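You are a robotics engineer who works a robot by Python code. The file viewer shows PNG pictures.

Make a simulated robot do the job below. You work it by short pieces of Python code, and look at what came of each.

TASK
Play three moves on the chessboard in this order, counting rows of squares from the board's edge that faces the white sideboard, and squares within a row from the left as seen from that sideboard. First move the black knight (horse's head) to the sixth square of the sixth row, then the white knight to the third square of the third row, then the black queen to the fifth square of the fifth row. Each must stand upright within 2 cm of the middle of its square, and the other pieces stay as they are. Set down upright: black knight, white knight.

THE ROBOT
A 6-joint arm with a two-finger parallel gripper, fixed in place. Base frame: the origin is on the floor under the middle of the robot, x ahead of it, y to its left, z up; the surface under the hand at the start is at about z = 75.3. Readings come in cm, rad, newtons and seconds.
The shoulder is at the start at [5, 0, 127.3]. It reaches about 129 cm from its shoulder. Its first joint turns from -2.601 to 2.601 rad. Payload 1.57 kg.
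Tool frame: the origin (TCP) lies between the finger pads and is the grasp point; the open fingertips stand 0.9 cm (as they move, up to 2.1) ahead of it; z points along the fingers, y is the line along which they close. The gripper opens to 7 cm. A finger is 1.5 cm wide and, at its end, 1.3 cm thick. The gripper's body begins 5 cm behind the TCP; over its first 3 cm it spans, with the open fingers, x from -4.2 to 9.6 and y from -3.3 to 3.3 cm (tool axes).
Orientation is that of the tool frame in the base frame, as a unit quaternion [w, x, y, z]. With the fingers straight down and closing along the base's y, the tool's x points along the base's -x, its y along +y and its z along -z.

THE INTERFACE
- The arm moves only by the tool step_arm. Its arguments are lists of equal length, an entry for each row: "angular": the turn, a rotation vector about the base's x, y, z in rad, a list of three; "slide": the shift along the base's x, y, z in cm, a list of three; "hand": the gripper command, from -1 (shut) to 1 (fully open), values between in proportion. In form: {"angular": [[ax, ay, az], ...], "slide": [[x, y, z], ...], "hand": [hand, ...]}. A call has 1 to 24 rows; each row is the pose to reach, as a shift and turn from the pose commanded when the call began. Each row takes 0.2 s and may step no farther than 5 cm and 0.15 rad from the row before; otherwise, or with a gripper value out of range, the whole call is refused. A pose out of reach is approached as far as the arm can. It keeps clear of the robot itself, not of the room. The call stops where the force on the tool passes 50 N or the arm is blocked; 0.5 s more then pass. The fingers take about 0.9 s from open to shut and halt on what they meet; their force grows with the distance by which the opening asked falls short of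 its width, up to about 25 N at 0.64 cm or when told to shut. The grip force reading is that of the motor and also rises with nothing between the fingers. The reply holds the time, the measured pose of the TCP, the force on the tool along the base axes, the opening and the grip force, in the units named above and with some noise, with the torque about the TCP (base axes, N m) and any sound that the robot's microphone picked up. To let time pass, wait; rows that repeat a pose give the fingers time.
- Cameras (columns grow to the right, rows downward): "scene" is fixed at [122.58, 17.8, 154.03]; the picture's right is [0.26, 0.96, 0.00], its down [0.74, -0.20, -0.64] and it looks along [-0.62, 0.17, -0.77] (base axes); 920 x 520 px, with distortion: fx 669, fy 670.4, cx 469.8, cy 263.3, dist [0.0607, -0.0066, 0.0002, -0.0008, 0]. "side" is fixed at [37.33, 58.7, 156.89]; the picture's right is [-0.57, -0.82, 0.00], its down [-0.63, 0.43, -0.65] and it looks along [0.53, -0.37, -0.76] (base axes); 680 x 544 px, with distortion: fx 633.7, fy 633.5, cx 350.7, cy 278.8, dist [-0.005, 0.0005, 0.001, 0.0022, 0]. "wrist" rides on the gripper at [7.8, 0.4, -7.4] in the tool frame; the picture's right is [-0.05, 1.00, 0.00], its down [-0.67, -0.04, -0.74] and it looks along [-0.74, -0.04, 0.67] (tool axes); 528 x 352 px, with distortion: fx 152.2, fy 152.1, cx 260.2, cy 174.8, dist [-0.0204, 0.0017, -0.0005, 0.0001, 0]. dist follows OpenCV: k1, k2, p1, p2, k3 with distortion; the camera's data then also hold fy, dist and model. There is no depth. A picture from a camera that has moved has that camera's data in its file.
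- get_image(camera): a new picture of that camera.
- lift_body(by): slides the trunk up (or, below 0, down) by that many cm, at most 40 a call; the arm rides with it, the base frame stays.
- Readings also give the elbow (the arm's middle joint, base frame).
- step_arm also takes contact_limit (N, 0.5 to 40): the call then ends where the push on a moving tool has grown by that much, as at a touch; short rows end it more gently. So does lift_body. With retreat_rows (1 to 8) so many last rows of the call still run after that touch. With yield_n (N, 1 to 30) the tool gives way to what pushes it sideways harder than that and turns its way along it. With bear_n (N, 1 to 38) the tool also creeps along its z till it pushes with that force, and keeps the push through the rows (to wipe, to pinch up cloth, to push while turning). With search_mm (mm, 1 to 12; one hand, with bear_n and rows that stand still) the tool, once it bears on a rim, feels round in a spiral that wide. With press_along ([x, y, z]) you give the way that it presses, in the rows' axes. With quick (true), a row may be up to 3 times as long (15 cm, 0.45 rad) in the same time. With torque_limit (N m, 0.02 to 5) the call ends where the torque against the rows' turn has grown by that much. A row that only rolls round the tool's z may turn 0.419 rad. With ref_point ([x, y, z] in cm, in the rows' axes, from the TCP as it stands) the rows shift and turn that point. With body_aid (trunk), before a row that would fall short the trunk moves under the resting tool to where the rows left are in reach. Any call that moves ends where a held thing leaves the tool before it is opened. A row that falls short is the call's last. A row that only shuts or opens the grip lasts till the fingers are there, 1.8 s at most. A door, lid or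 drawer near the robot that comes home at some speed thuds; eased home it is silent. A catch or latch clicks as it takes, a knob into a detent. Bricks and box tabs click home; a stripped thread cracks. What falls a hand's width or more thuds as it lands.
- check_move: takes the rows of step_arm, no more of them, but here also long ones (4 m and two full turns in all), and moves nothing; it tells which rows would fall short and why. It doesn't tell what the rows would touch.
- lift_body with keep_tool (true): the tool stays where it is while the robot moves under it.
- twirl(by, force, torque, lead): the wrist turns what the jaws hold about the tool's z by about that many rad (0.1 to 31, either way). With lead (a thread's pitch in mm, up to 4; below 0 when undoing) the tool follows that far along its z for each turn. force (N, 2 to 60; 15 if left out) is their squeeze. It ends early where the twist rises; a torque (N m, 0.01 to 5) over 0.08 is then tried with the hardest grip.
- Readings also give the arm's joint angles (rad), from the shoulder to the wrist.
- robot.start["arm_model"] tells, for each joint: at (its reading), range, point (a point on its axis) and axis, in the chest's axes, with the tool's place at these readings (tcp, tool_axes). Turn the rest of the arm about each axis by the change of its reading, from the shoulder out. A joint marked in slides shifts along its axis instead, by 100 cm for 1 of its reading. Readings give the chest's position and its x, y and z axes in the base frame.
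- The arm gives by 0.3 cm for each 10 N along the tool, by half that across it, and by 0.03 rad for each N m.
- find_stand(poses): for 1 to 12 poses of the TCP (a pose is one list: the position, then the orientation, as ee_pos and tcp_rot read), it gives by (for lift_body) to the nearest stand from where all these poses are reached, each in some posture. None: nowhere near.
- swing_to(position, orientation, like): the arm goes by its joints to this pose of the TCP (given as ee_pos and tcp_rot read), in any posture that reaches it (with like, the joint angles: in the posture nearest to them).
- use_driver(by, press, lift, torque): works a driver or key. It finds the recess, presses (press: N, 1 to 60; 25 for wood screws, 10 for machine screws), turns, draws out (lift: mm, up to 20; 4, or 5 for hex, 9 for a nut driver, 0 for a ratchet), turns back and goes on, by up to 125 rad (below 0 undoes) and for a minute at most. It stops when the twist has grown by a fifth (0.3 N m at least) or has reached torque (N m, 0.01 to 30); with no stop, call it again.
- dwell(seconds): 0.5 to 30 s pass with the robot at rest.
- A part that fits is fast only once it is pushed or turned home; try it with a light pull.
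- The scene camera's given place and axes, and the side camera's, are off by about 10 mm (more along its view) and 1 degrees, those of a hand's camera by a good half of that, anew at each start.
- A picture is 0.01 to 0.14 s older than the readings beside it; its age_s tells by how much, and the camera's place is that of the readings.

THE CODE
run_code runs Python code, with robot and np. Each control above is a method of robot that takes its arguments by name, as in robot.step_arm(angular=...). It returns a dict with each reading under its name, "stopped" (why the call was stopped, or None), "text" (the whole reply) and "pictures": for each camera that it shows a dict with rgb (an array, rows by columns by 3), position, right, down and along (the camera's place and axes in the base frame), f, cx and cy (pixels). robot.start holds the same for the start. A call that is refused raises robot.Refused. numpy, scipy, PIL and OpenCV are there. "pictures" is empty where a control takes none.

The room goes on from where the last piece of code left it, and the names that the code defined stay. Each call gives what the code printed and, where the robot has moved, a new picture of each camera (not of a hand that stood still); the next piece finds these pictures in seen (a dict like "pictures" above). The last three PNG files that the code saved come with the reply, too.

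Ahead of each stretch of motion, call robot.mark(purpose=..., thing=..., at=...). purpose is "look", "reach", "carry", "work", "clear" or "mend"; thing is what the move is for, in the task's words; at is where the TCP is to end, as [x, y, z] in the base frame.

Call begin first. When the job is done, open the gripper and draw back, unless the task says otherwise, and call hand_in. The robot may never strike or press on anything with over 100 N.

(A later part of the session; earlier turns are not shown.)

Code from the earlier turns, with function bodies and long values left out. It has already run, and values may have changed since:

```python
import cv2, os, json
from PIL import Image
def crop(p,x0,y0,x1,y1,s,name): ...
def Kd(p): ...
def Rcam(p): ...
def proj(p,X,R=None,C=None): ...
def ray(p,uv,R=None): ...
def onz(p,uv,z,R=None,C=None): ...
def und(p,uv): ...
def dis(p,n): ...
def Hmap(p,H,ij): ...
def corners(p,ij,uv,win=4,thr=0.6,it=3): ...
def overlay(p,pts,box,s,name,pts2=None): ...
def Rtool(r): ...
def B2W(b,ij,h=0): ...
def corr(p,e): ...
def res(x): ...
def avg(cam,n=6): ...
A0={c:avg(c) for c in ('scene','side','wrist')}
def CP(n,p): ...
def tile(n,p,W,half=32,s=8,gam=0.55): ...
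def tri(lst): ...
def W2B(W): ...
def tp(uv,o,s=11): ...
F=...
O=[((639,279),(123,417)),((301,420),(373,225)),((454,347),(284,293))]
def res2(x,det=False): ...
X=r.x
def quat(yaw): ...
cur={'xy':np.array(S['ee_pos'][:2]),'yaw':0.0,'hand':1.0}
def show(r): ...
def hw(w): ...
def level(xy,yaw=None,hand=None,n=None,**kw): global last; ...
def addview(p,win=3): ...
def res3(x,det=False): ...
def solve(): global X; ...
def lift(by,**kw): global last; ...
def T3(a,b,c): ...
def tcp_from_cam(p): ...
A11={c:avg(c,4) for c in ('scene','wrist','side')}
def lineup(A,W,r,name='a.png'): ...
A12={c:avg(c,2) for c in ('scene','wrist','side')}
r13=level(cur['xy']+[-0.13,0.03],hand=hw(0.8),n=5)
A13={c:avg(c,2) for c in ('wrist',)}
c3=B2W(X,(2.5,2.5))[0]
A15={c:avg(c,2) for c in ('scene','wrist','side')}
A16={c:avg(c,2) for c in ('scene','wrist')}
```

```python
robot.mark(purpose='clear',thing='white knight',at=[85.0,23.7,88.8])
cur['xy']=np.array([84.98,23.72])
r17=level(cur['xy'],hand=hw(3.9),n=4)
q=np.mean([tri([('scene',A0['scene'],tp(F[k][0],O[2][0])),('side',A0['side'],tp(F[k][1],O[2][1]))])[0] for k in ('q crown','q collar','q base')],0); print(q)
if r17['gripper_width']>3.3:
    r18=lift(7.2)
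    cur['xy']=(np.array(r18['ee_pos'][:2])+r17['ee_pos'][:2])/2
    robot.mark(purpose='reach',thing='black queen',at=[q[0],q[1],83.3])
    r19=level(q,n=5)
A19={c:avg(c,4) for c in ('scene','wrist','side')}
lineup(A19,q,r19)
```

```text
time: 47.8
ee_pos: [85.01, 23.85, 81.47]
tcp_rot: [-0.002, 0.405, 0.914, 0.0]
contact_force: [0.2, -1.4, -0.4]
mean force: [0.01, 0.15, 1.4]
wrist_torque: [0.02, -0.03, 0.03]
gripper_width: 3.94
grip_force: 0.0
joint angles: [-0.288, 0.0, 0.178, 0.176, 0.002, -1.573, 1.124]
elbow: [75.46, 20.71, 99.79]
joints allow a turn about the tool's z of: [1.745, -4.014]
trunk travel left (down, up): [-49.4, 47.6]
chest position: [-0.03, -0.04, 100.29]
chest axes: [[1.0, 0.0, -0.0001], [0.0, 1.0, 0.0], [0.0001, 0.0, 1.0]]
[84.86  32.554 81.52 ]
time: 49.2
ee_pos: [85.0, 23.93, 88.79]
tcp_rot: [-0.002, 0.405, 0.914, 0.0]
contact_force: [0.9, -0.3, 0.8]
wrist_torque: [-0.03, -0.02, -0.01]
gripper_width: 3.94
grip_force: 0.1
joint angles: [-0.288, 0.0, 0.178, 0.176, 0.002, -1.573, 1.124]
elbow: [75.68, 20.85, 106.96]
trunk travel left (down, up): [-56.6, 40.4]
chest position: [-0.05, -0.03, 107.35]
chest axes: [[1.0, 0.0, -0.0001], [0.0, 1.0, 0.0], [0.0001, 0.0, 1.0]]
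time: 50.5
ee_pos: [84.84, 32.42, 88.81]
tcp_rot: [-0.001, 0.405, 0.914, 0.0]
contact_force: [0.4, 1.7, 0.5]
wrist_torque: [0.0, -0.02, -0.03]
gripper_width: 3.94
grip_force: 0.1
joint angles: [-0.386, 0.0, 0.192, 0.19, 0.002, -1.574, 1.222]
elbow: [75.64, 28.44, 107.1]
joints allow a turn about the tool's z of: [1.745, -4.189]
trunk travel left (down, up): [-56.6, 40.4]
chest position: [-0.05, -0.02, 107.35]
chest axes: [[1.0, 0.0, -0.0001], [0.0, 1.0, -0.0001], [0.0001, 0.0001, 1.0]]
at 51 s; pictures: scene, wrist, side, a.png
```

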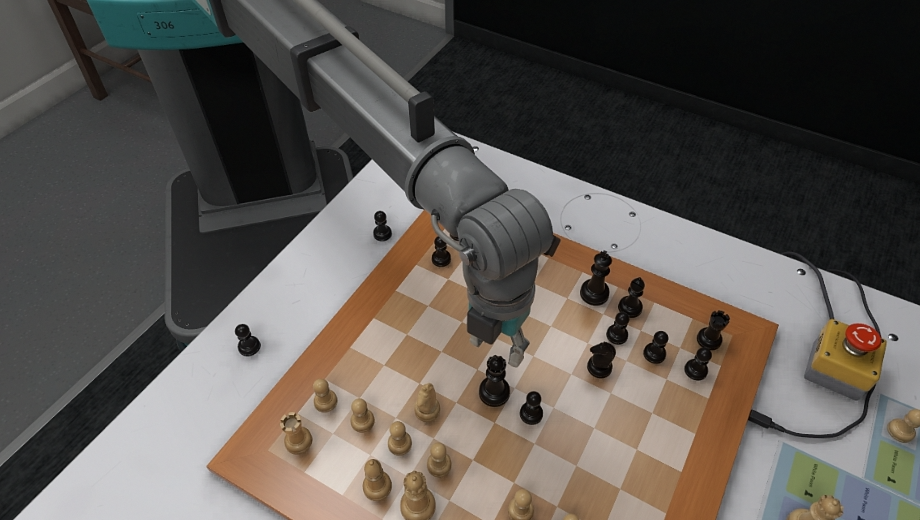

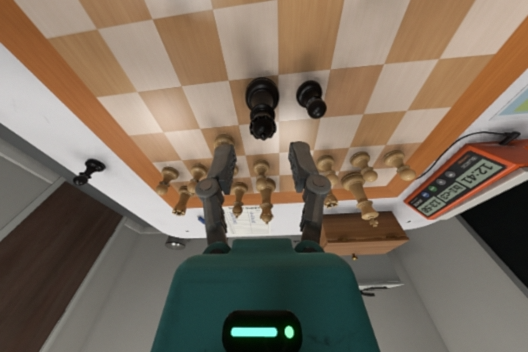

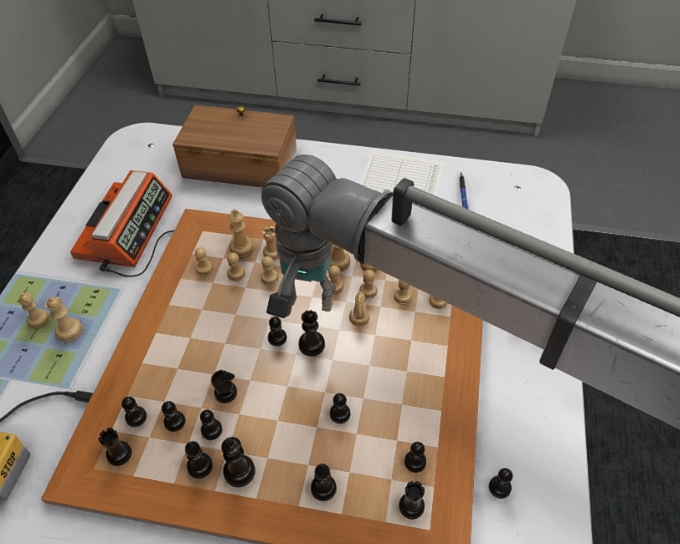

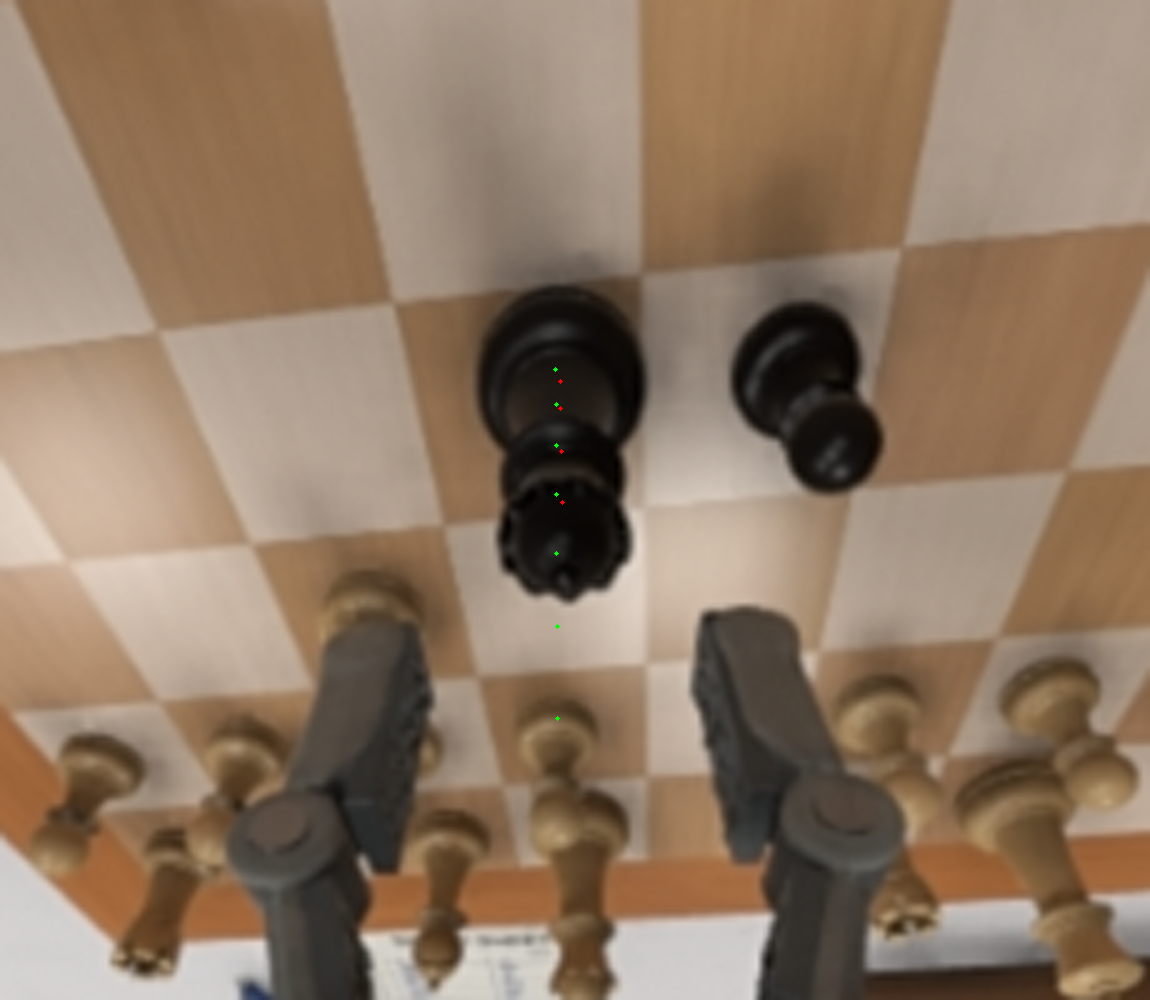

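```python
r20=lift(-5.55,contact_limit=4)
A20={c:avg(c,2) for c in ('scene','wrist','side')}
crop(A20['wrist'],150,60,380,260,5,'a.png')
crop(A20['scene'],430,300,570,440,7,'b.png')
```

```text
time: 54.4
ee_pos: [84.85, 32.47, 83.21]
tcp_rot: [-0.002, 0.405, 0.914, 0.0]
contact_force: [-0.6, 0.5, 0.2]
wrist_torque: [0.03, 0.0, 0.03]
gripper_width: 3.94
grip_force: 0.1
joint angles: [-0.386, 0.0, 0.192, 0.19, 0.002, -1.573, 1.22]
elbow: [75.82, 28.56, 101.62]
trunk travel left (down, up): [-51.0, 46.0]
chest position: [0.03, 0.11, 101.81]
chest axes: [[1.0, 0.0, -0.0002], [0.0, 1.0, -0.0001], [0.0002, 0.0001, 1.0]]
at 54 s; pictures: scene, wrist, side, a.png, b.png
```

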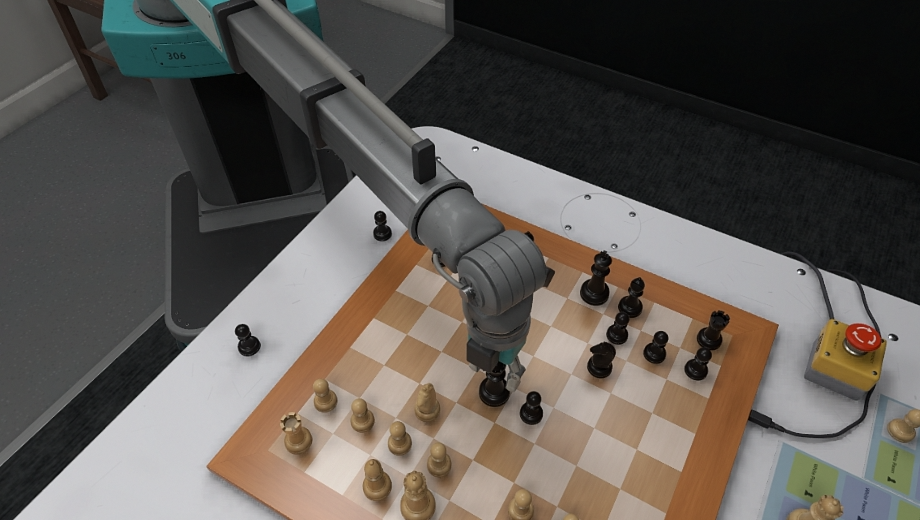

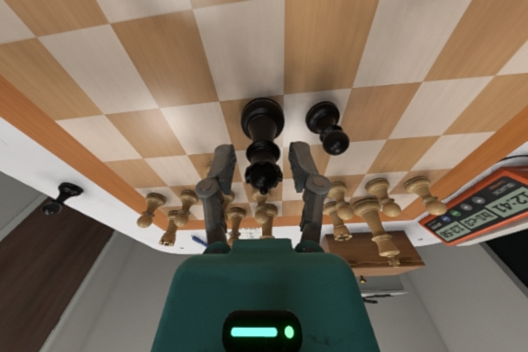

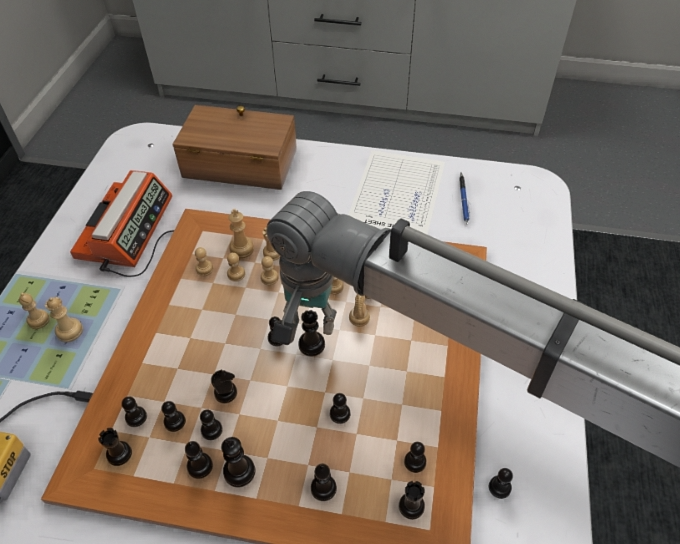

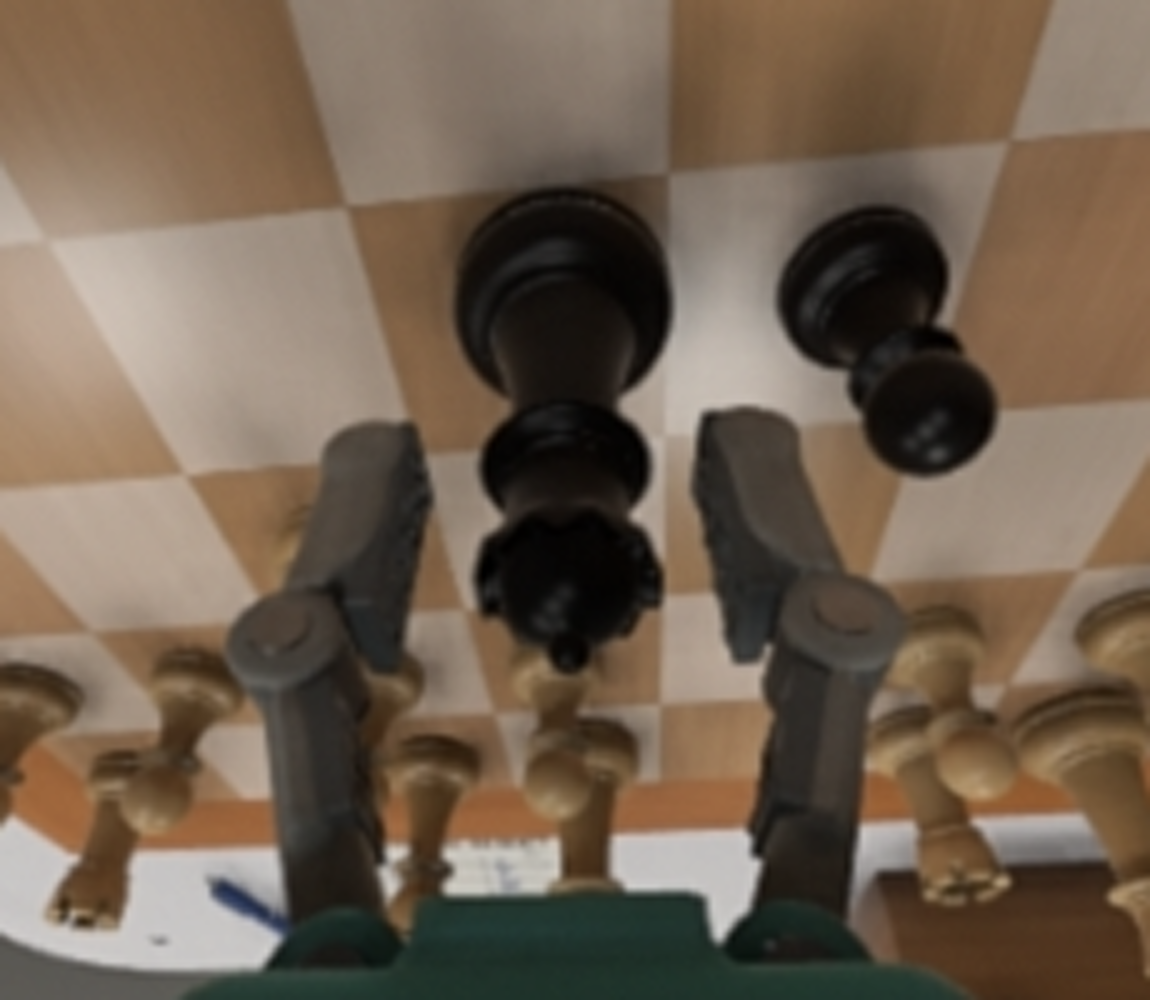

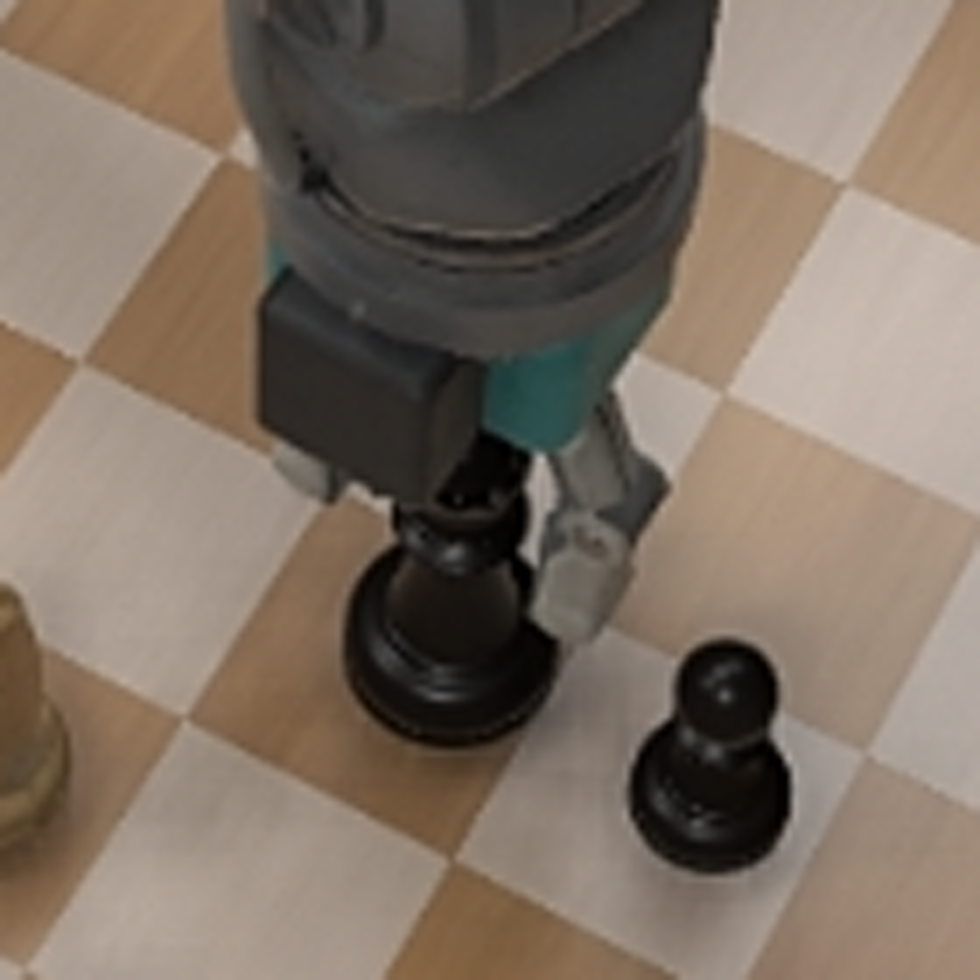

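```python
cur['xy']=np.array([84.85,32.45])
r21=level(cur['xy']+[0.02,0.09],hand=hw(1.6),n=5)
A21={c:avg(c,2) for c in ('scene','wrist','side')}
crop(A21['wrist'],150,60,380,260,5,'a.png')
crop(A21['scene'],430,300,570,440,7,'b.png')
```

```text
time: 56.4
ee_pos: [85.02, 32.55, 83.21]
tcp_rot: [-0.003, 0.407, 0.914, -0.002]
contact_force: [0.3, -0.7, 2.9]
wrist_torque: [-0.04, 0.03, 0.01]
gripper_width: 2.41
grip_force: 22.8
joint angles: [-0.386, 0.0, 0.192, 0.192, 0.002, -1.574, 1.222]
elbow: [75.68, 28.58, 101.49]
joints allow a turn about the tool's z of: [1.745, -4.189]
trunk travel left (down, up): [-51.0, 46.0]
chest position: [0.01, 0.1, 101.82]
chest axes: [[1.0, 0.0, 0.0], [0.0, 1.0, 0.0], [0.0, 0.0, 1.0]]
at 56 s; pictures: scene, wrist, side, a.png, b.png
```

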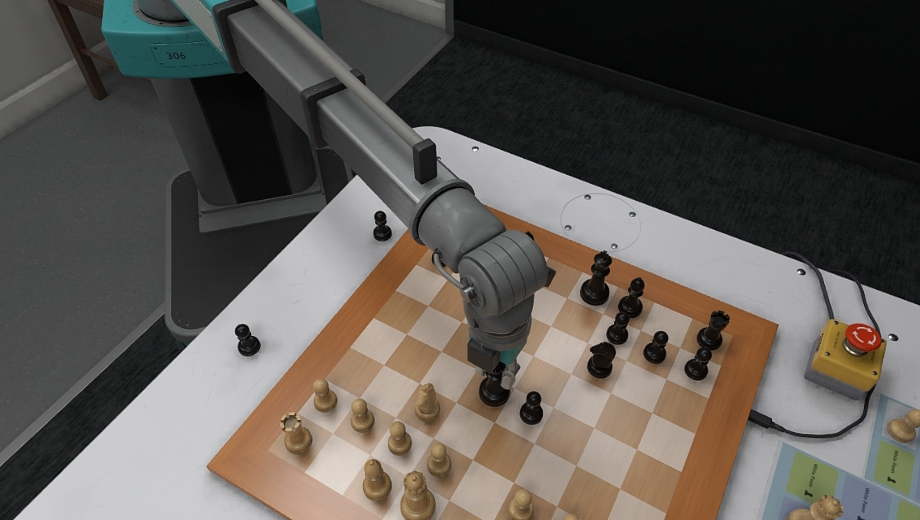

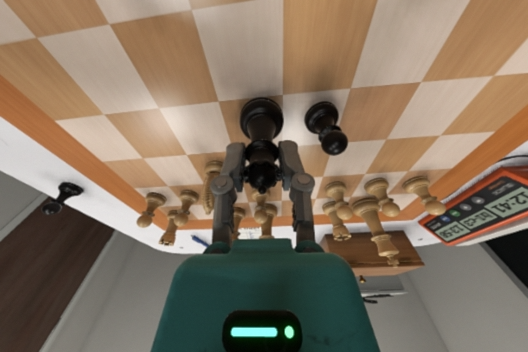

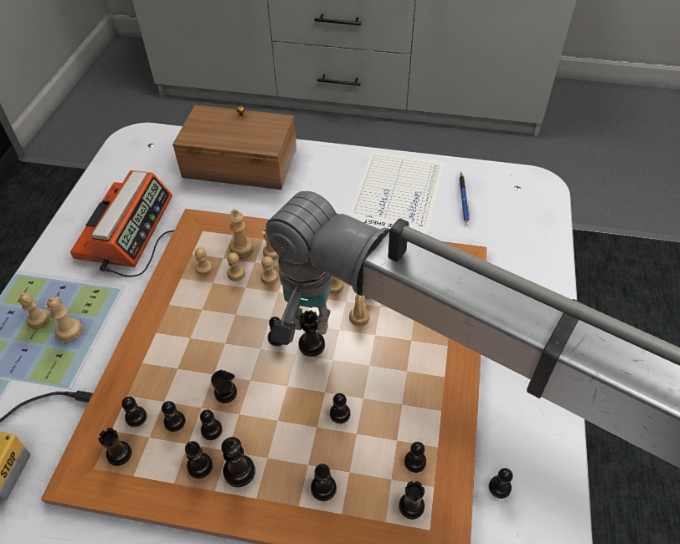

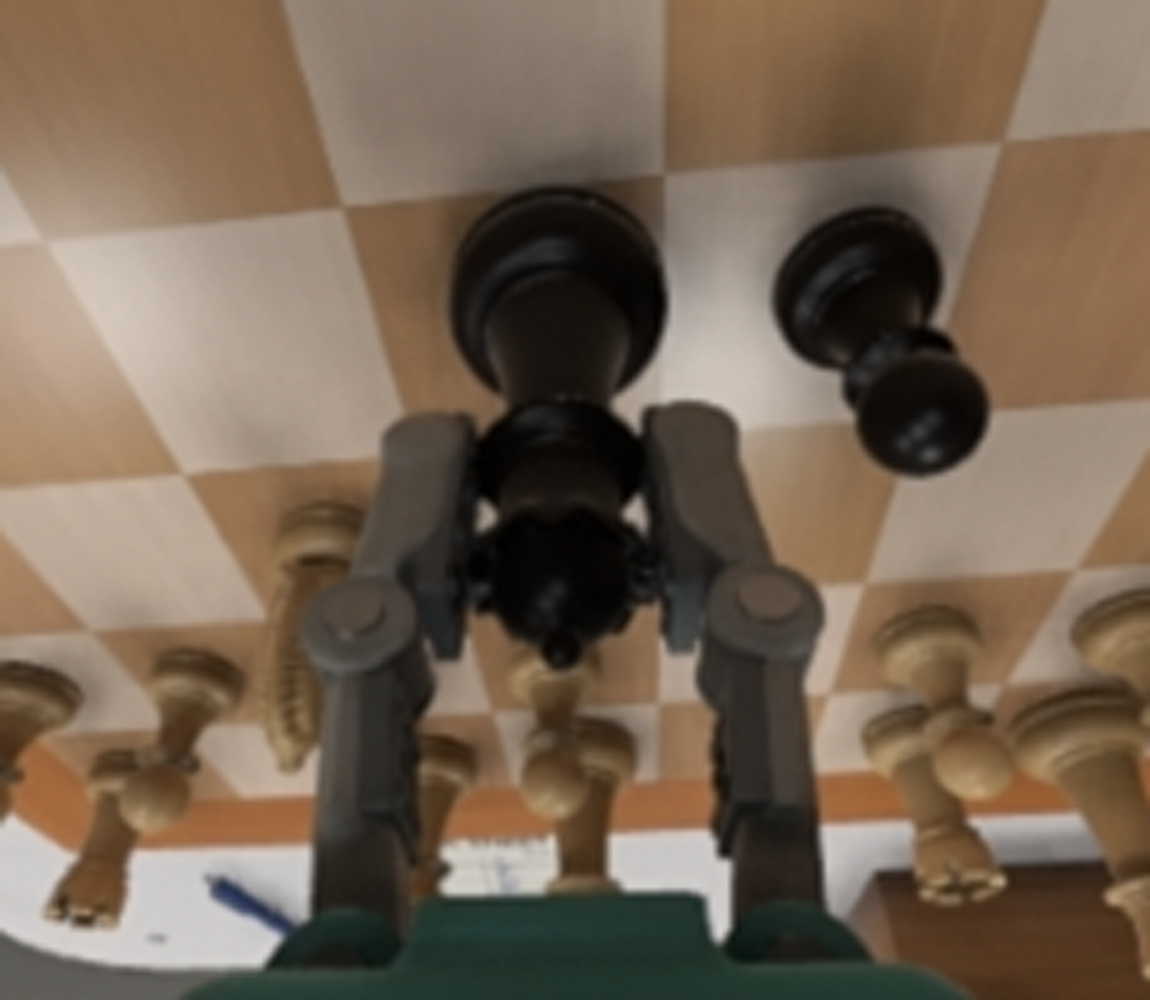

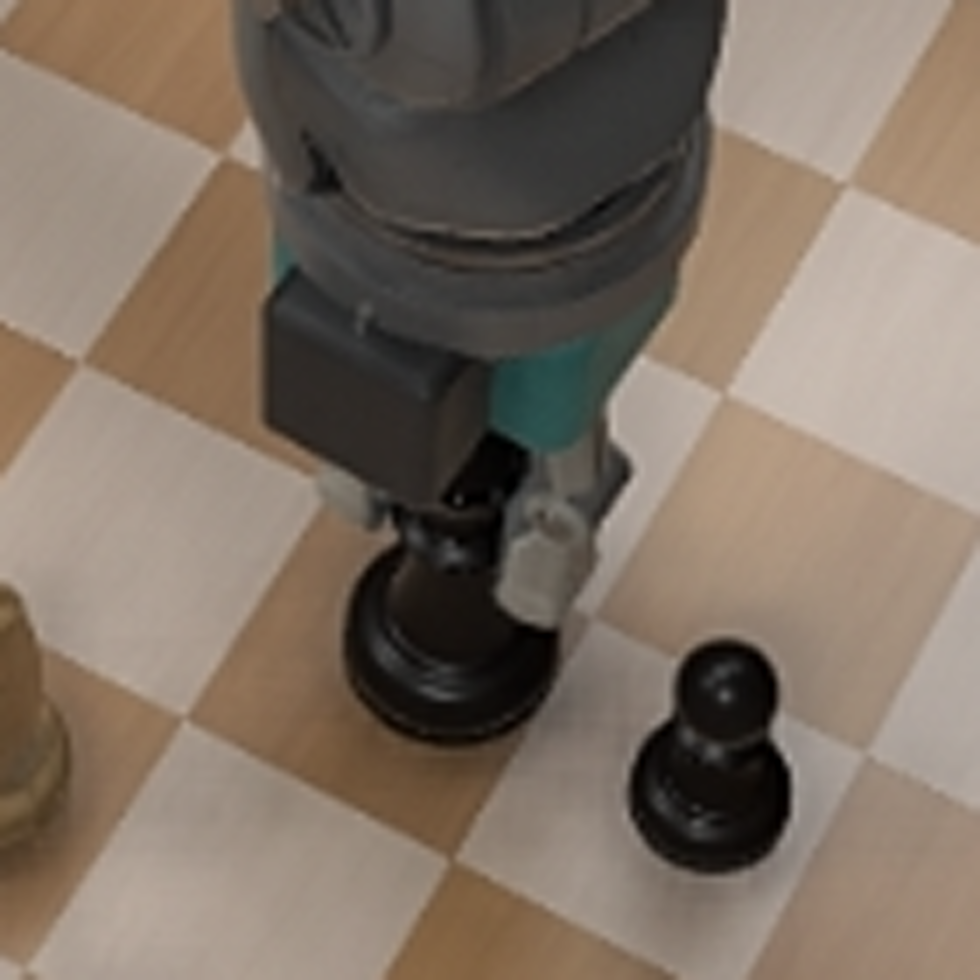

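```python
e5=B2W(X,(4.5,4.5))[0]; print(e5)
robot.mark(purpose='carry',thing='black queen',at=[e5[0],e5[1],83.2])
r22=lift(2.5)
if r22['stopped'] is None and r22['gripper_width']>2.1:
    r23=level(e5,n=5)
A23={c:avg(c,2) for c in ('scene','wrist','side')}
crop(A23['wrist'],150,60,380,260,5,'a.png')
crop(A23['scene'],480,290,640,440,6,'b.png')
```

```text
[84.833 39.195 77.268]
time: 57.4
ee_pos: [84.95, 32.51, 85.64]
tcp_rot: [-0.002, 0.405, 0.914, -0.001]
contact_force: [0.3, -0.5, -0.2]
wrist_torque: [0.0, 0.04, -0.04]
gripper_width: 2.41
grip_force: 22.8
joint angles: [-0.386, 0.0, 0.192, 0.192, 0.002, -1.574, 1.222]
elbow: [75.89, 28.41, 104.07]
trunk travel left (down, up): [-53.5, 43.5]
chest position: [0.08, 0.01, 104.31]
chest axes: [[1.0, 0.0, -0.0002], [0.0, 1.0, -0.0001], [0.0002, 0.0001, 1.0]]
time: 59.0
ee_pos: [84.78, 39.17, 85.8]
tcp_rot: [-0.002, 0.406, 0.914, 0.0]
contact_force: [-0.8, 0.5, -0.3]
wrist_torque: [0.02, 0.01, 0.0]
gripper_width: 2.41
grip_force: 22.4
joint angles: [-0.456, 0.0, 0.206, 0.204, 0.003, -1.573, 1.292]
elbow: [75.94, 34.85, 103.96]
joints allow a turn about the tool's z of: [1.571, -4.189]
trunk travel left (down, up): [-53.5, 43.5]
chest position: [0.08, 0.01, 104.29]
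chest axes: [[1.0, 0.0, -0.0002], [0.0, 1.0, -0.0001], [0.0002, 0.0001, 1.0]]
at 59 s; pictures: scene, wrist, side, a.png, b.png
```

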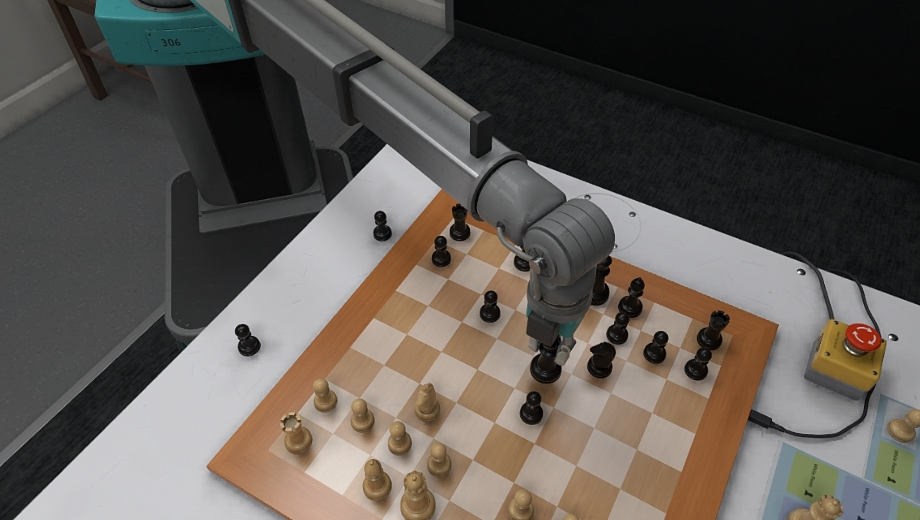

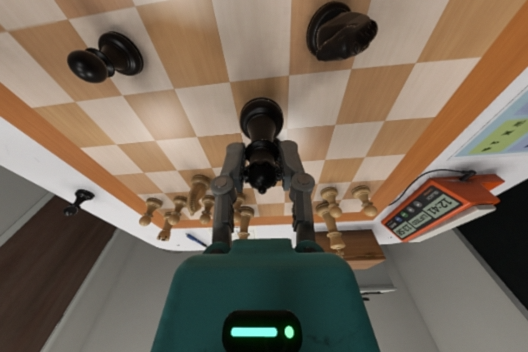

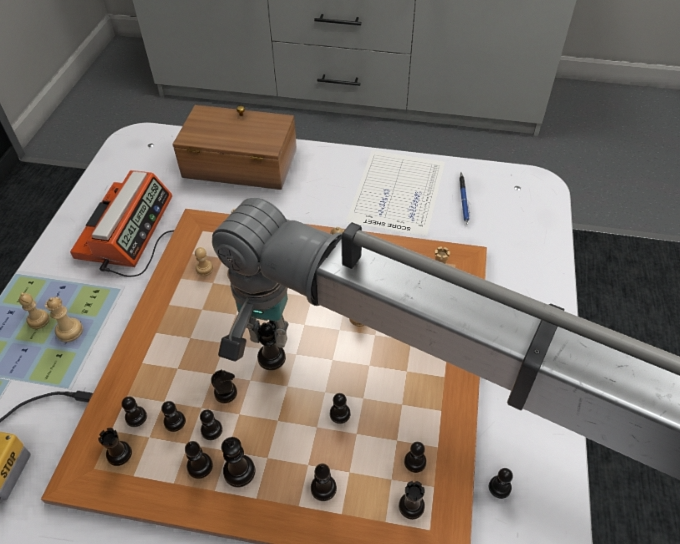

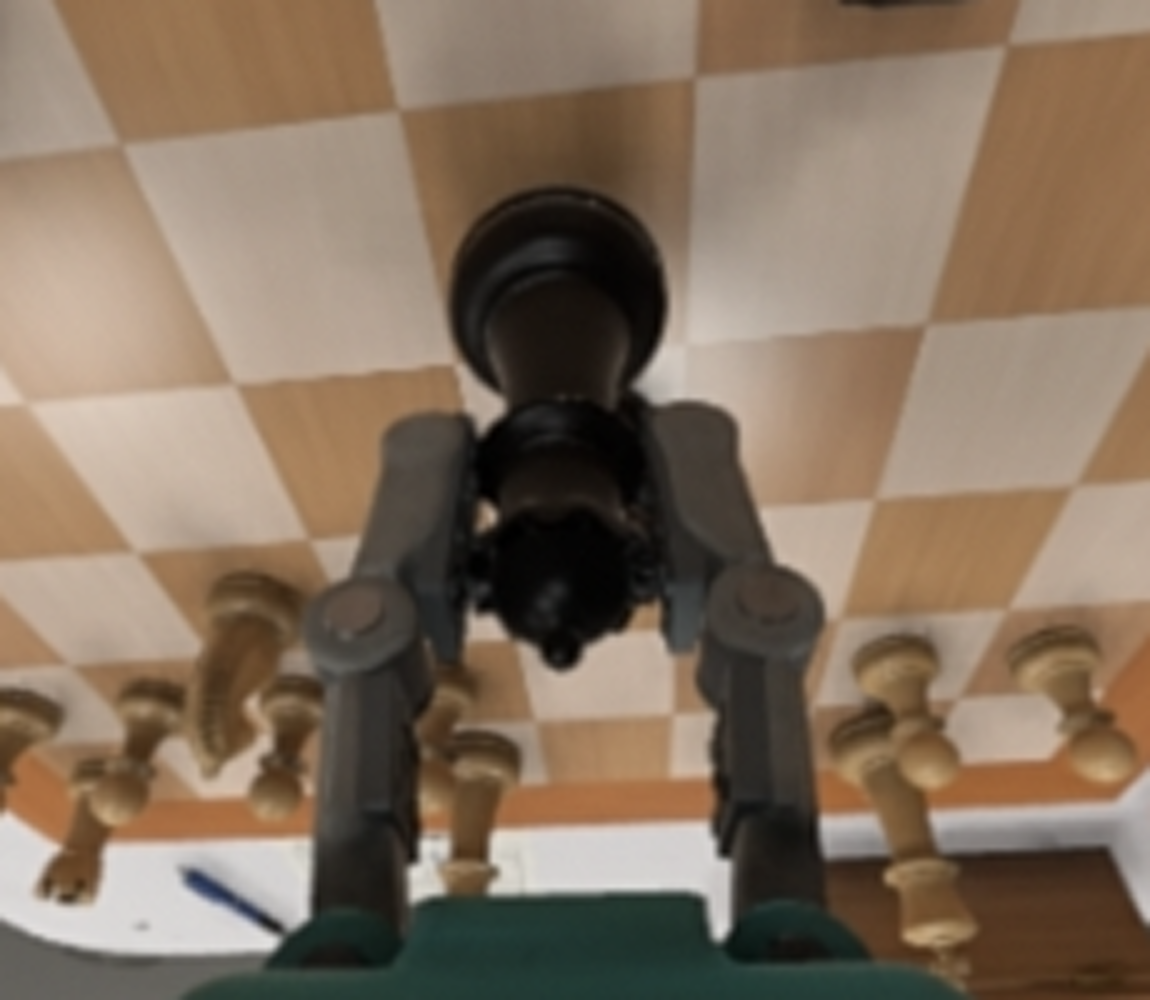

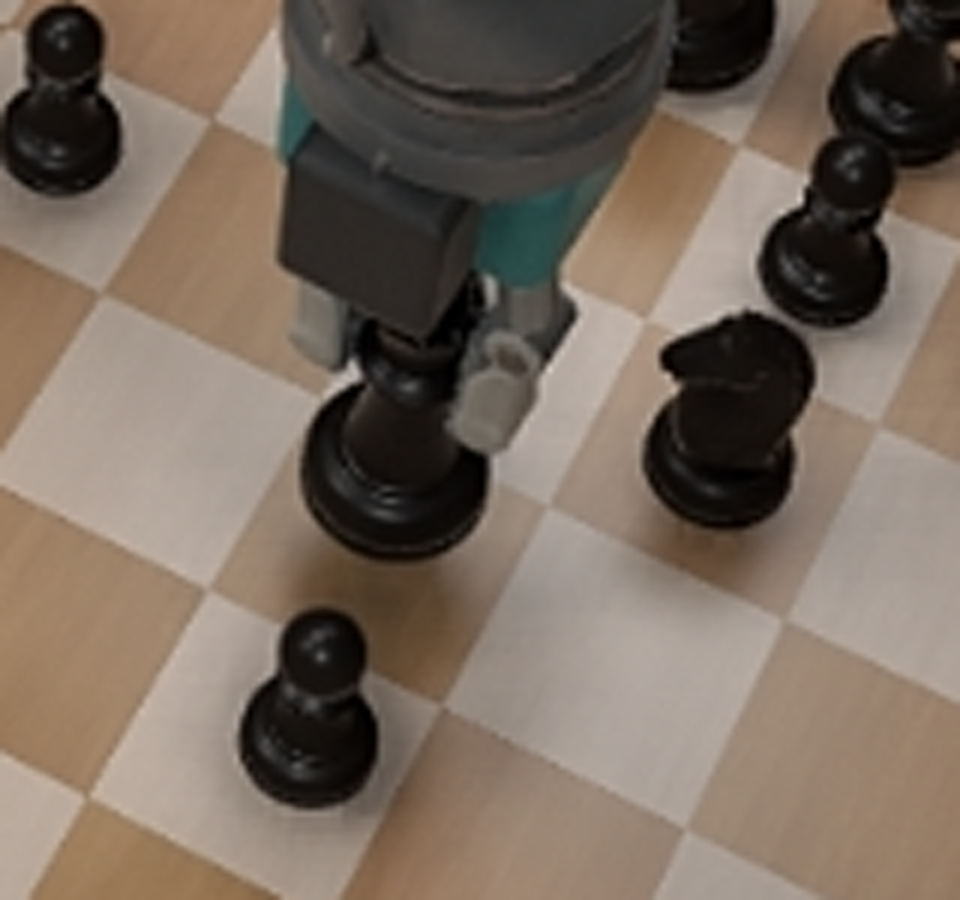

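```python
r24=lift(-2.58,contact_limit=3)
A24={c:avg(c,1) for c in ('wrist',)}
crop(A24['wrist'],150,60,380,260,5,'a.png')
if r24['ee_pos'][2]<83.4 and (r24['contact_force'][2]>1.2 or r24['stopped']):
    robot.mark(purpose='clear',thing='black queen',at=[e5[0],e5[1],103.2])
    r25=level(cur['xy'],hand=hw(5.0),n=4)
    if r25['gripper_width']>4:
        r26=lift(20)
A26={c:avg(c,4) for c in ('scene','wrist','side')}
crop(A26['scene'],190,170,800,520,3,'b.png')
crop(A26['wrist'],90,0,450,230,4,'c.png')
```

```text
time: 61.4
ee_pos: [84.77, 39.19, 83.13]
tcp_rot: [-0.002, 0.405, 0.914, 0.0]
contact_force: [-0.6, 0.1, 2.3]
wrist_torque: [-0.03, -0.05, -0.02]
gripper_width: 2.41
grip_force: 23.0
joint angles: [-0.456, 0.0, 0.206, 0.204, 0.003, -1.573, 1.292]
elbow: [76.06, 35.05, 101.7]
trunk travel left (down, up): [-51.0, 46.0]
chest position: [-0.04, -0.0, 101.8]
chest axes: [[1.0, 0.0, 0.0001], [0.0, 1.0, 0.0], [-0.0001, 0.0, 1.0]]
stopped: the force on the tool changed by as much as was asked; the commanded pose is now the measured one
time: 63.6
ee_pos: [84.79, 39.2, 83.18]
tcp_rot: [-0.002, 0.405, 0.914, 0.0]
contact_force: [-0.7, 0.4, -0.7]
mean force: [-0.03, 0.03, 0.65]
wrist_torque: [0.0, -0.01, 0.02]
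gripper_width: 4.97
grip_force: 0.1
joint angles: [-0.456, 0.0, 0.206, 0.204, 0.002, -1.573, 1.292]
elbow: [75.68, 34.95, 101.44]
joints allow a turn about the tool's z of: [1.571, -4.189]
trunk travel left (down, up): [-51.0, 46.0]
chest position: [0.04, -0.2, 101.88]
chest axes: [[1.0, 0.0, -0.0001], [0.0, 1.0, -0.0001], [0.0001, 0.0001, 1.0]]
time: 66.4
ee_pos: [84.85, 39.19, 103.31]
tcp_rot: [-0.002, 0.405, 0.914, 0.0]
contact_force: [0.7, -0.5, 0.3]
wrist_torque: [0.0, 0.03, 0.0]
gripper_width: 4.97
grip_force: 0.0
joint angles: [-0.457, 0.0, 0.206, 0.204, 0.002, -1.573, 1.292]
elbow: [75.75, 34.75, 121.45]
trunk travel left (down, up): [-71.0, 26.0]
chest position: [0.11, 0.0, 121.81]
chest axes: [[1.0, 0.0, -0.0002], [0.0, 1.0, 0.0], [0.0002, 0.0, 1.0]]
at 66 s; pictures: scene, wrist, side, a.png, b.png, c.png
```

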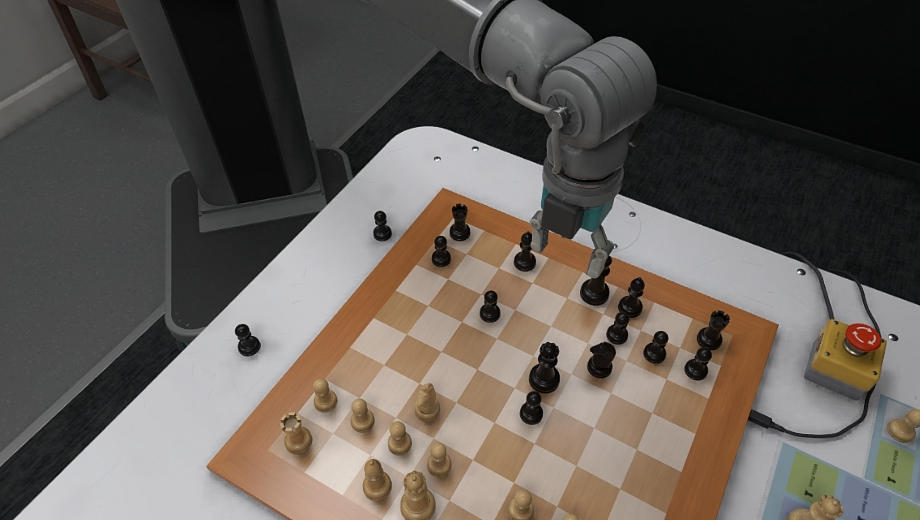

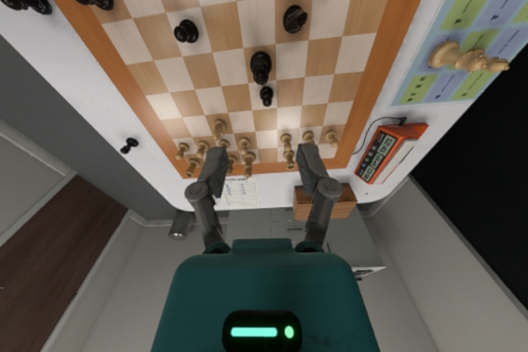

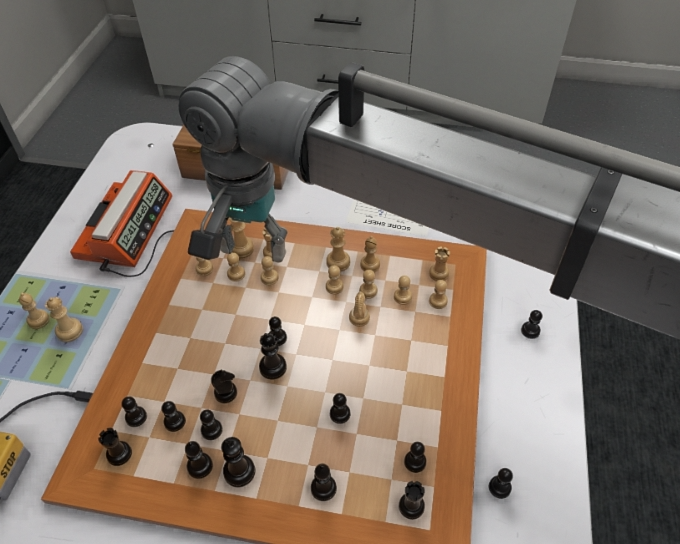

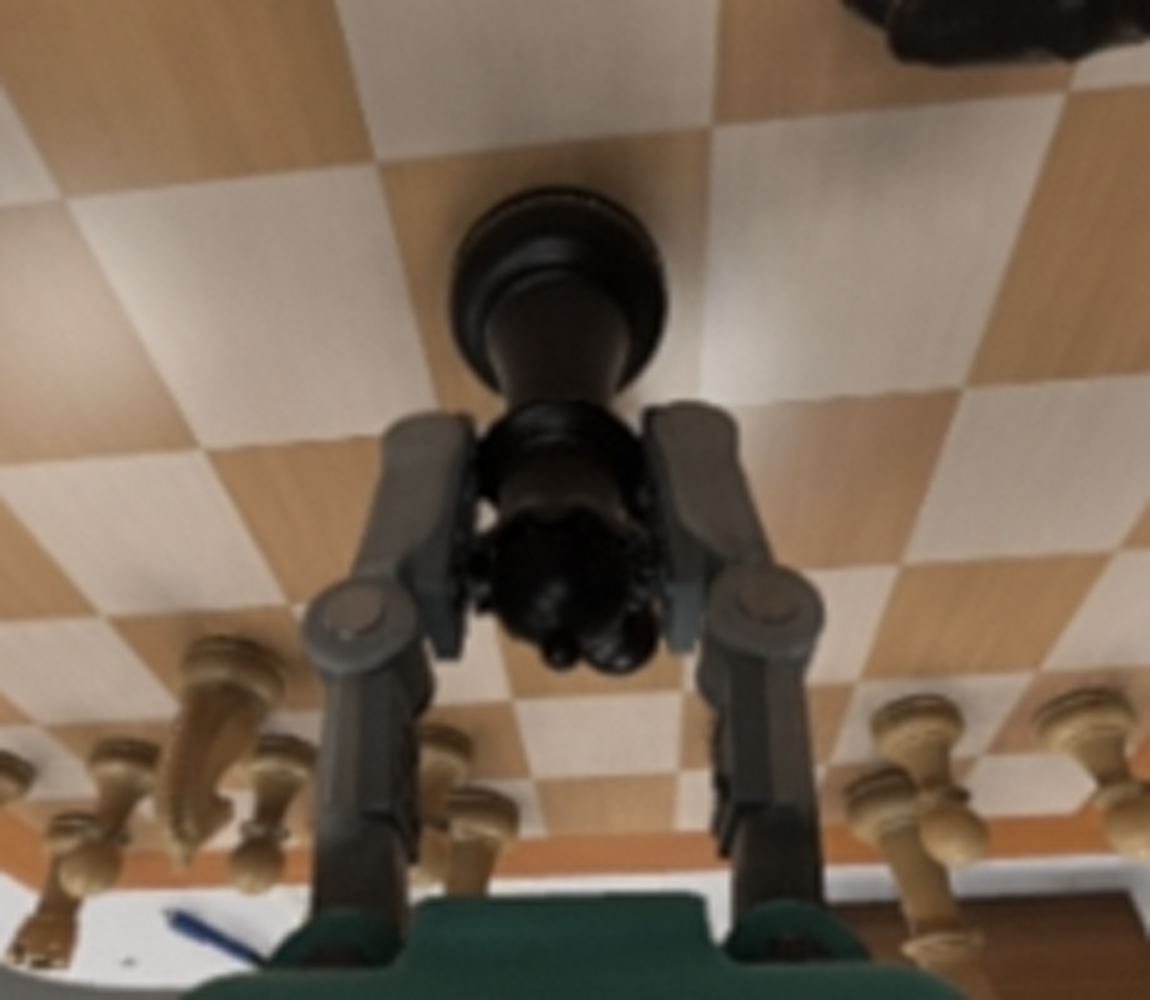

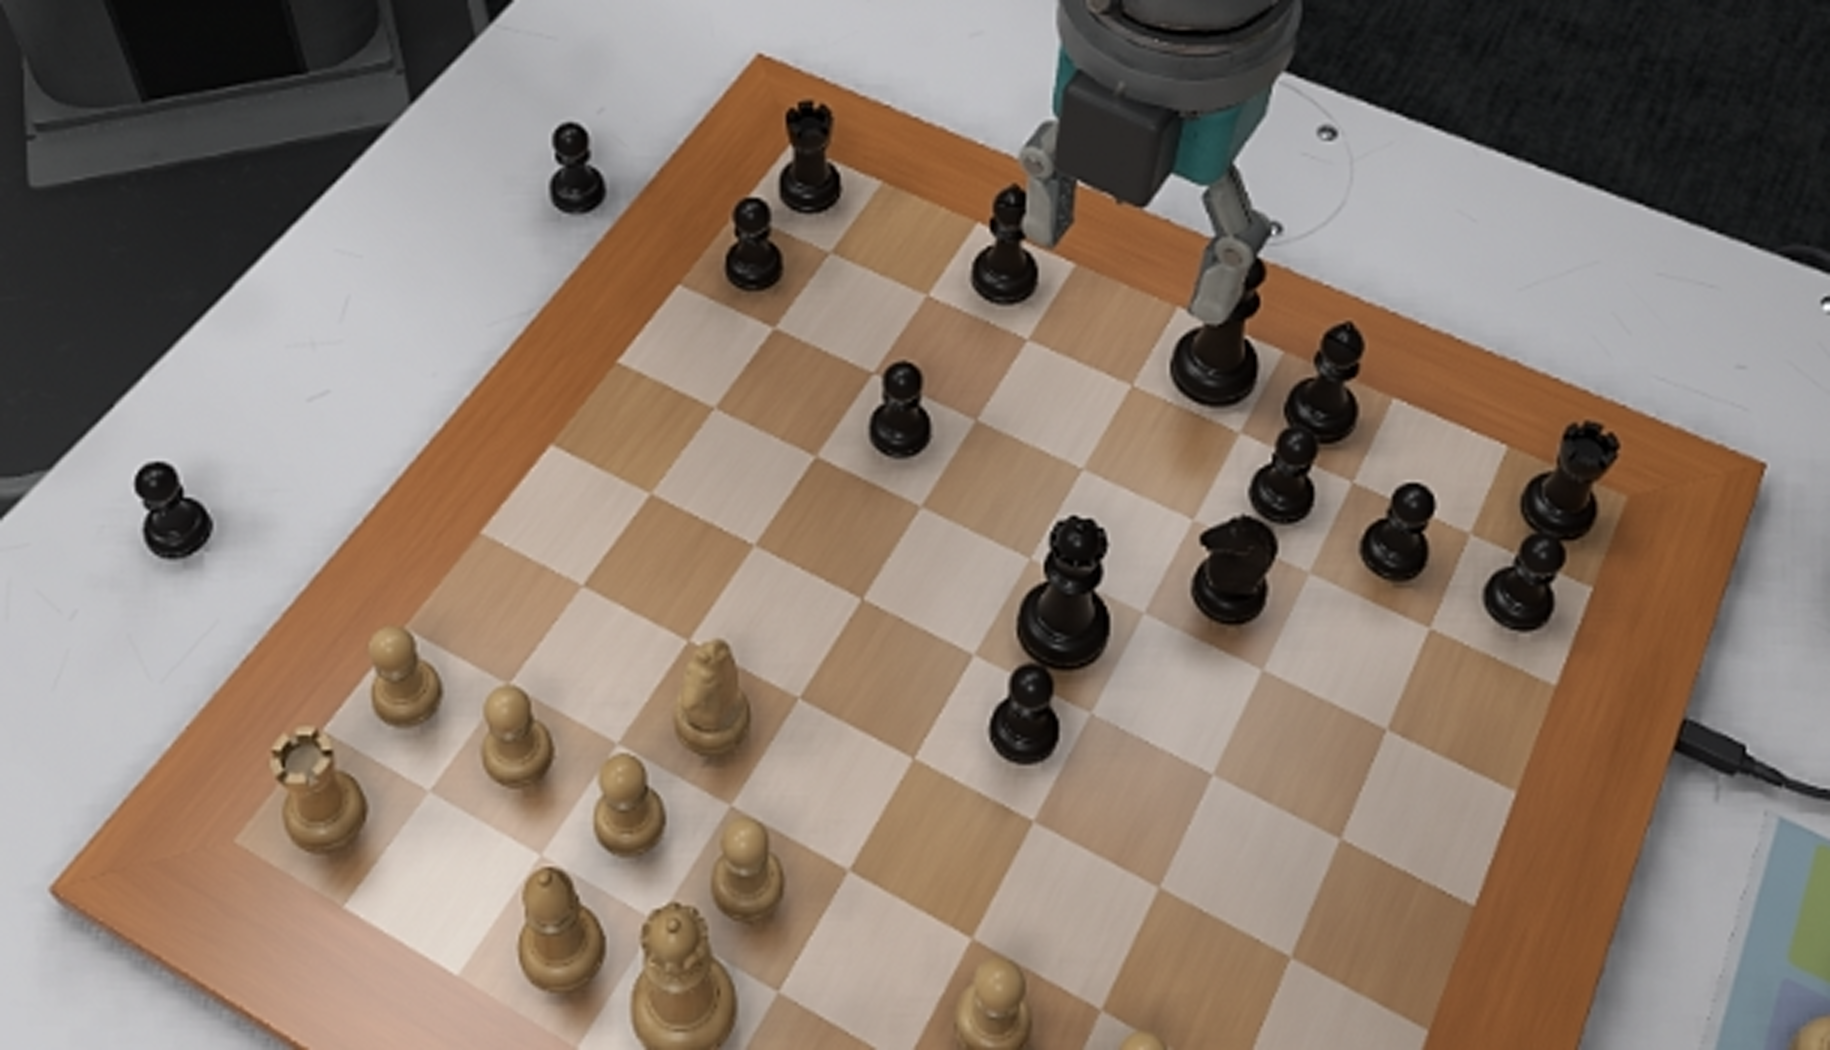

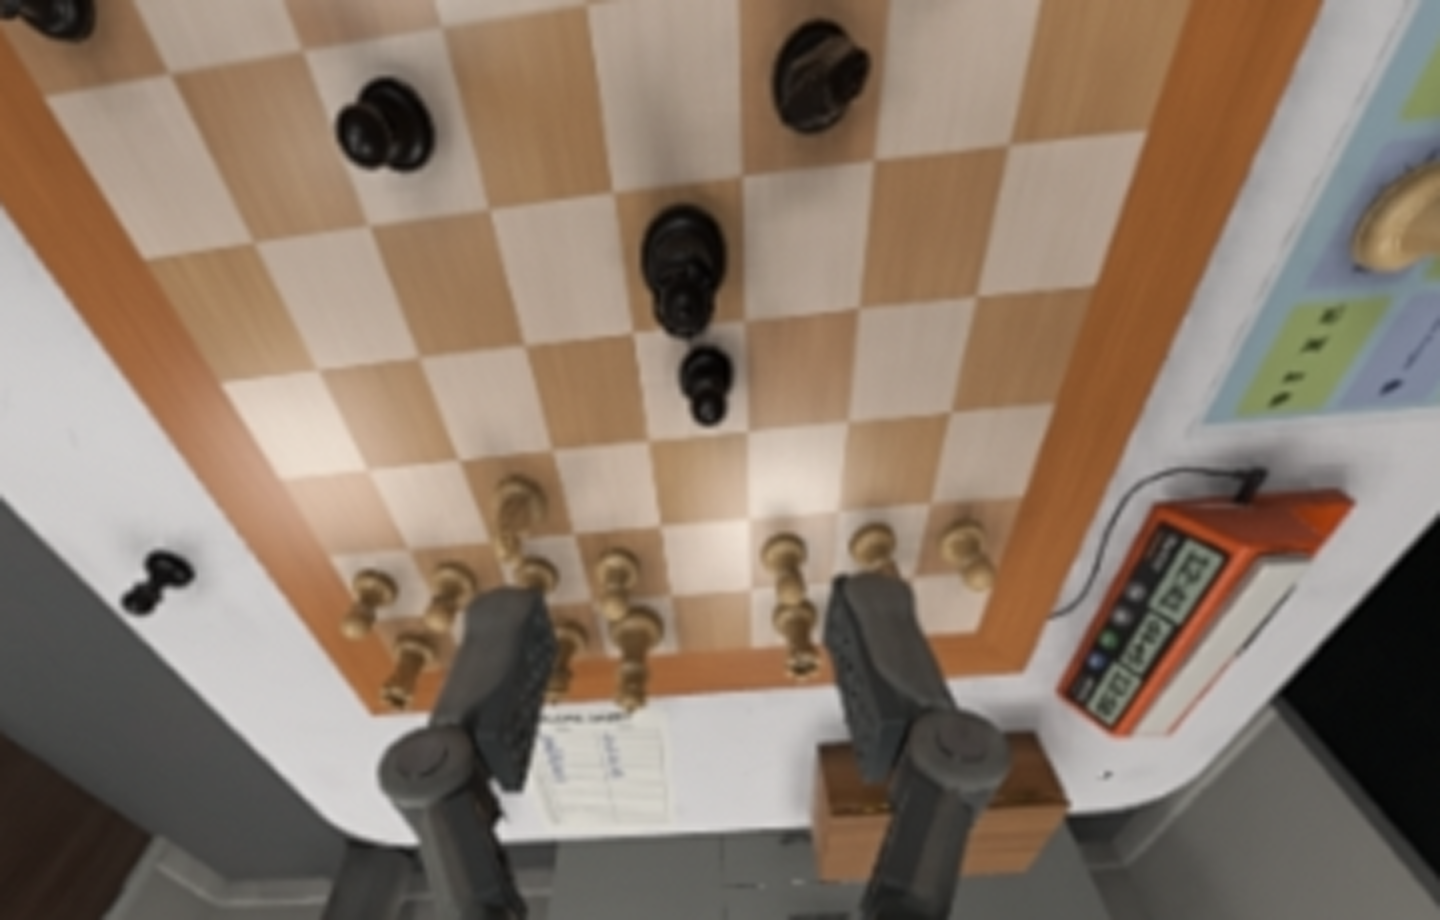

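```python
for k,a,b,t in (('black knight',(1229,590),(813,76),(5.5,5.5)),('white knight',(712,718),(519,500),(2.5,2.5)),('queen',(1063,625),(683,257),(4.5,4.5))):
    W,e=tri([('scene',A26['scene'],tp(a,(190,170),3)),('wrist',A26['wrist'],tp(b,(90,0),4))])
    print(k,W2B(W),'off cm',np.linalg.norm(W[:2]-B2W(X,t)[0,:2]).round(2),e.round(2))
Image.fromarray(np.clip(np.abs(A26['scene']['rgb'].astype(int)-A0['scene']['rgb'])*3,0,255).astype(np.uint8)).save('a.png')
Image.fromarray(np.clip(np.abs(A26['side']['rgb'].astype(int)-A0['side']['rgb'])*3,0,255).astype(np.uint8)).save('b.png')
Image.fromarray(np.hstack([cv2.resize(A['side']['rgb'][165:275,100:180],None,fx=5,fy=5,interpolation=cv2.INTER_CUBIC) for A in (A0,A11,A19,A26)])).save('c.png')
```

```text
black knight [[5.511 5.492 0.319]] off cm 0.07 0.01
white knight [[2.521 2.505 0.343]] off cm 0.12 0.05
queen [[4.506 4.529 0.516]] off cm 0.16 0.01
at 66 s; pictures: a.png, b.png, c.png
```

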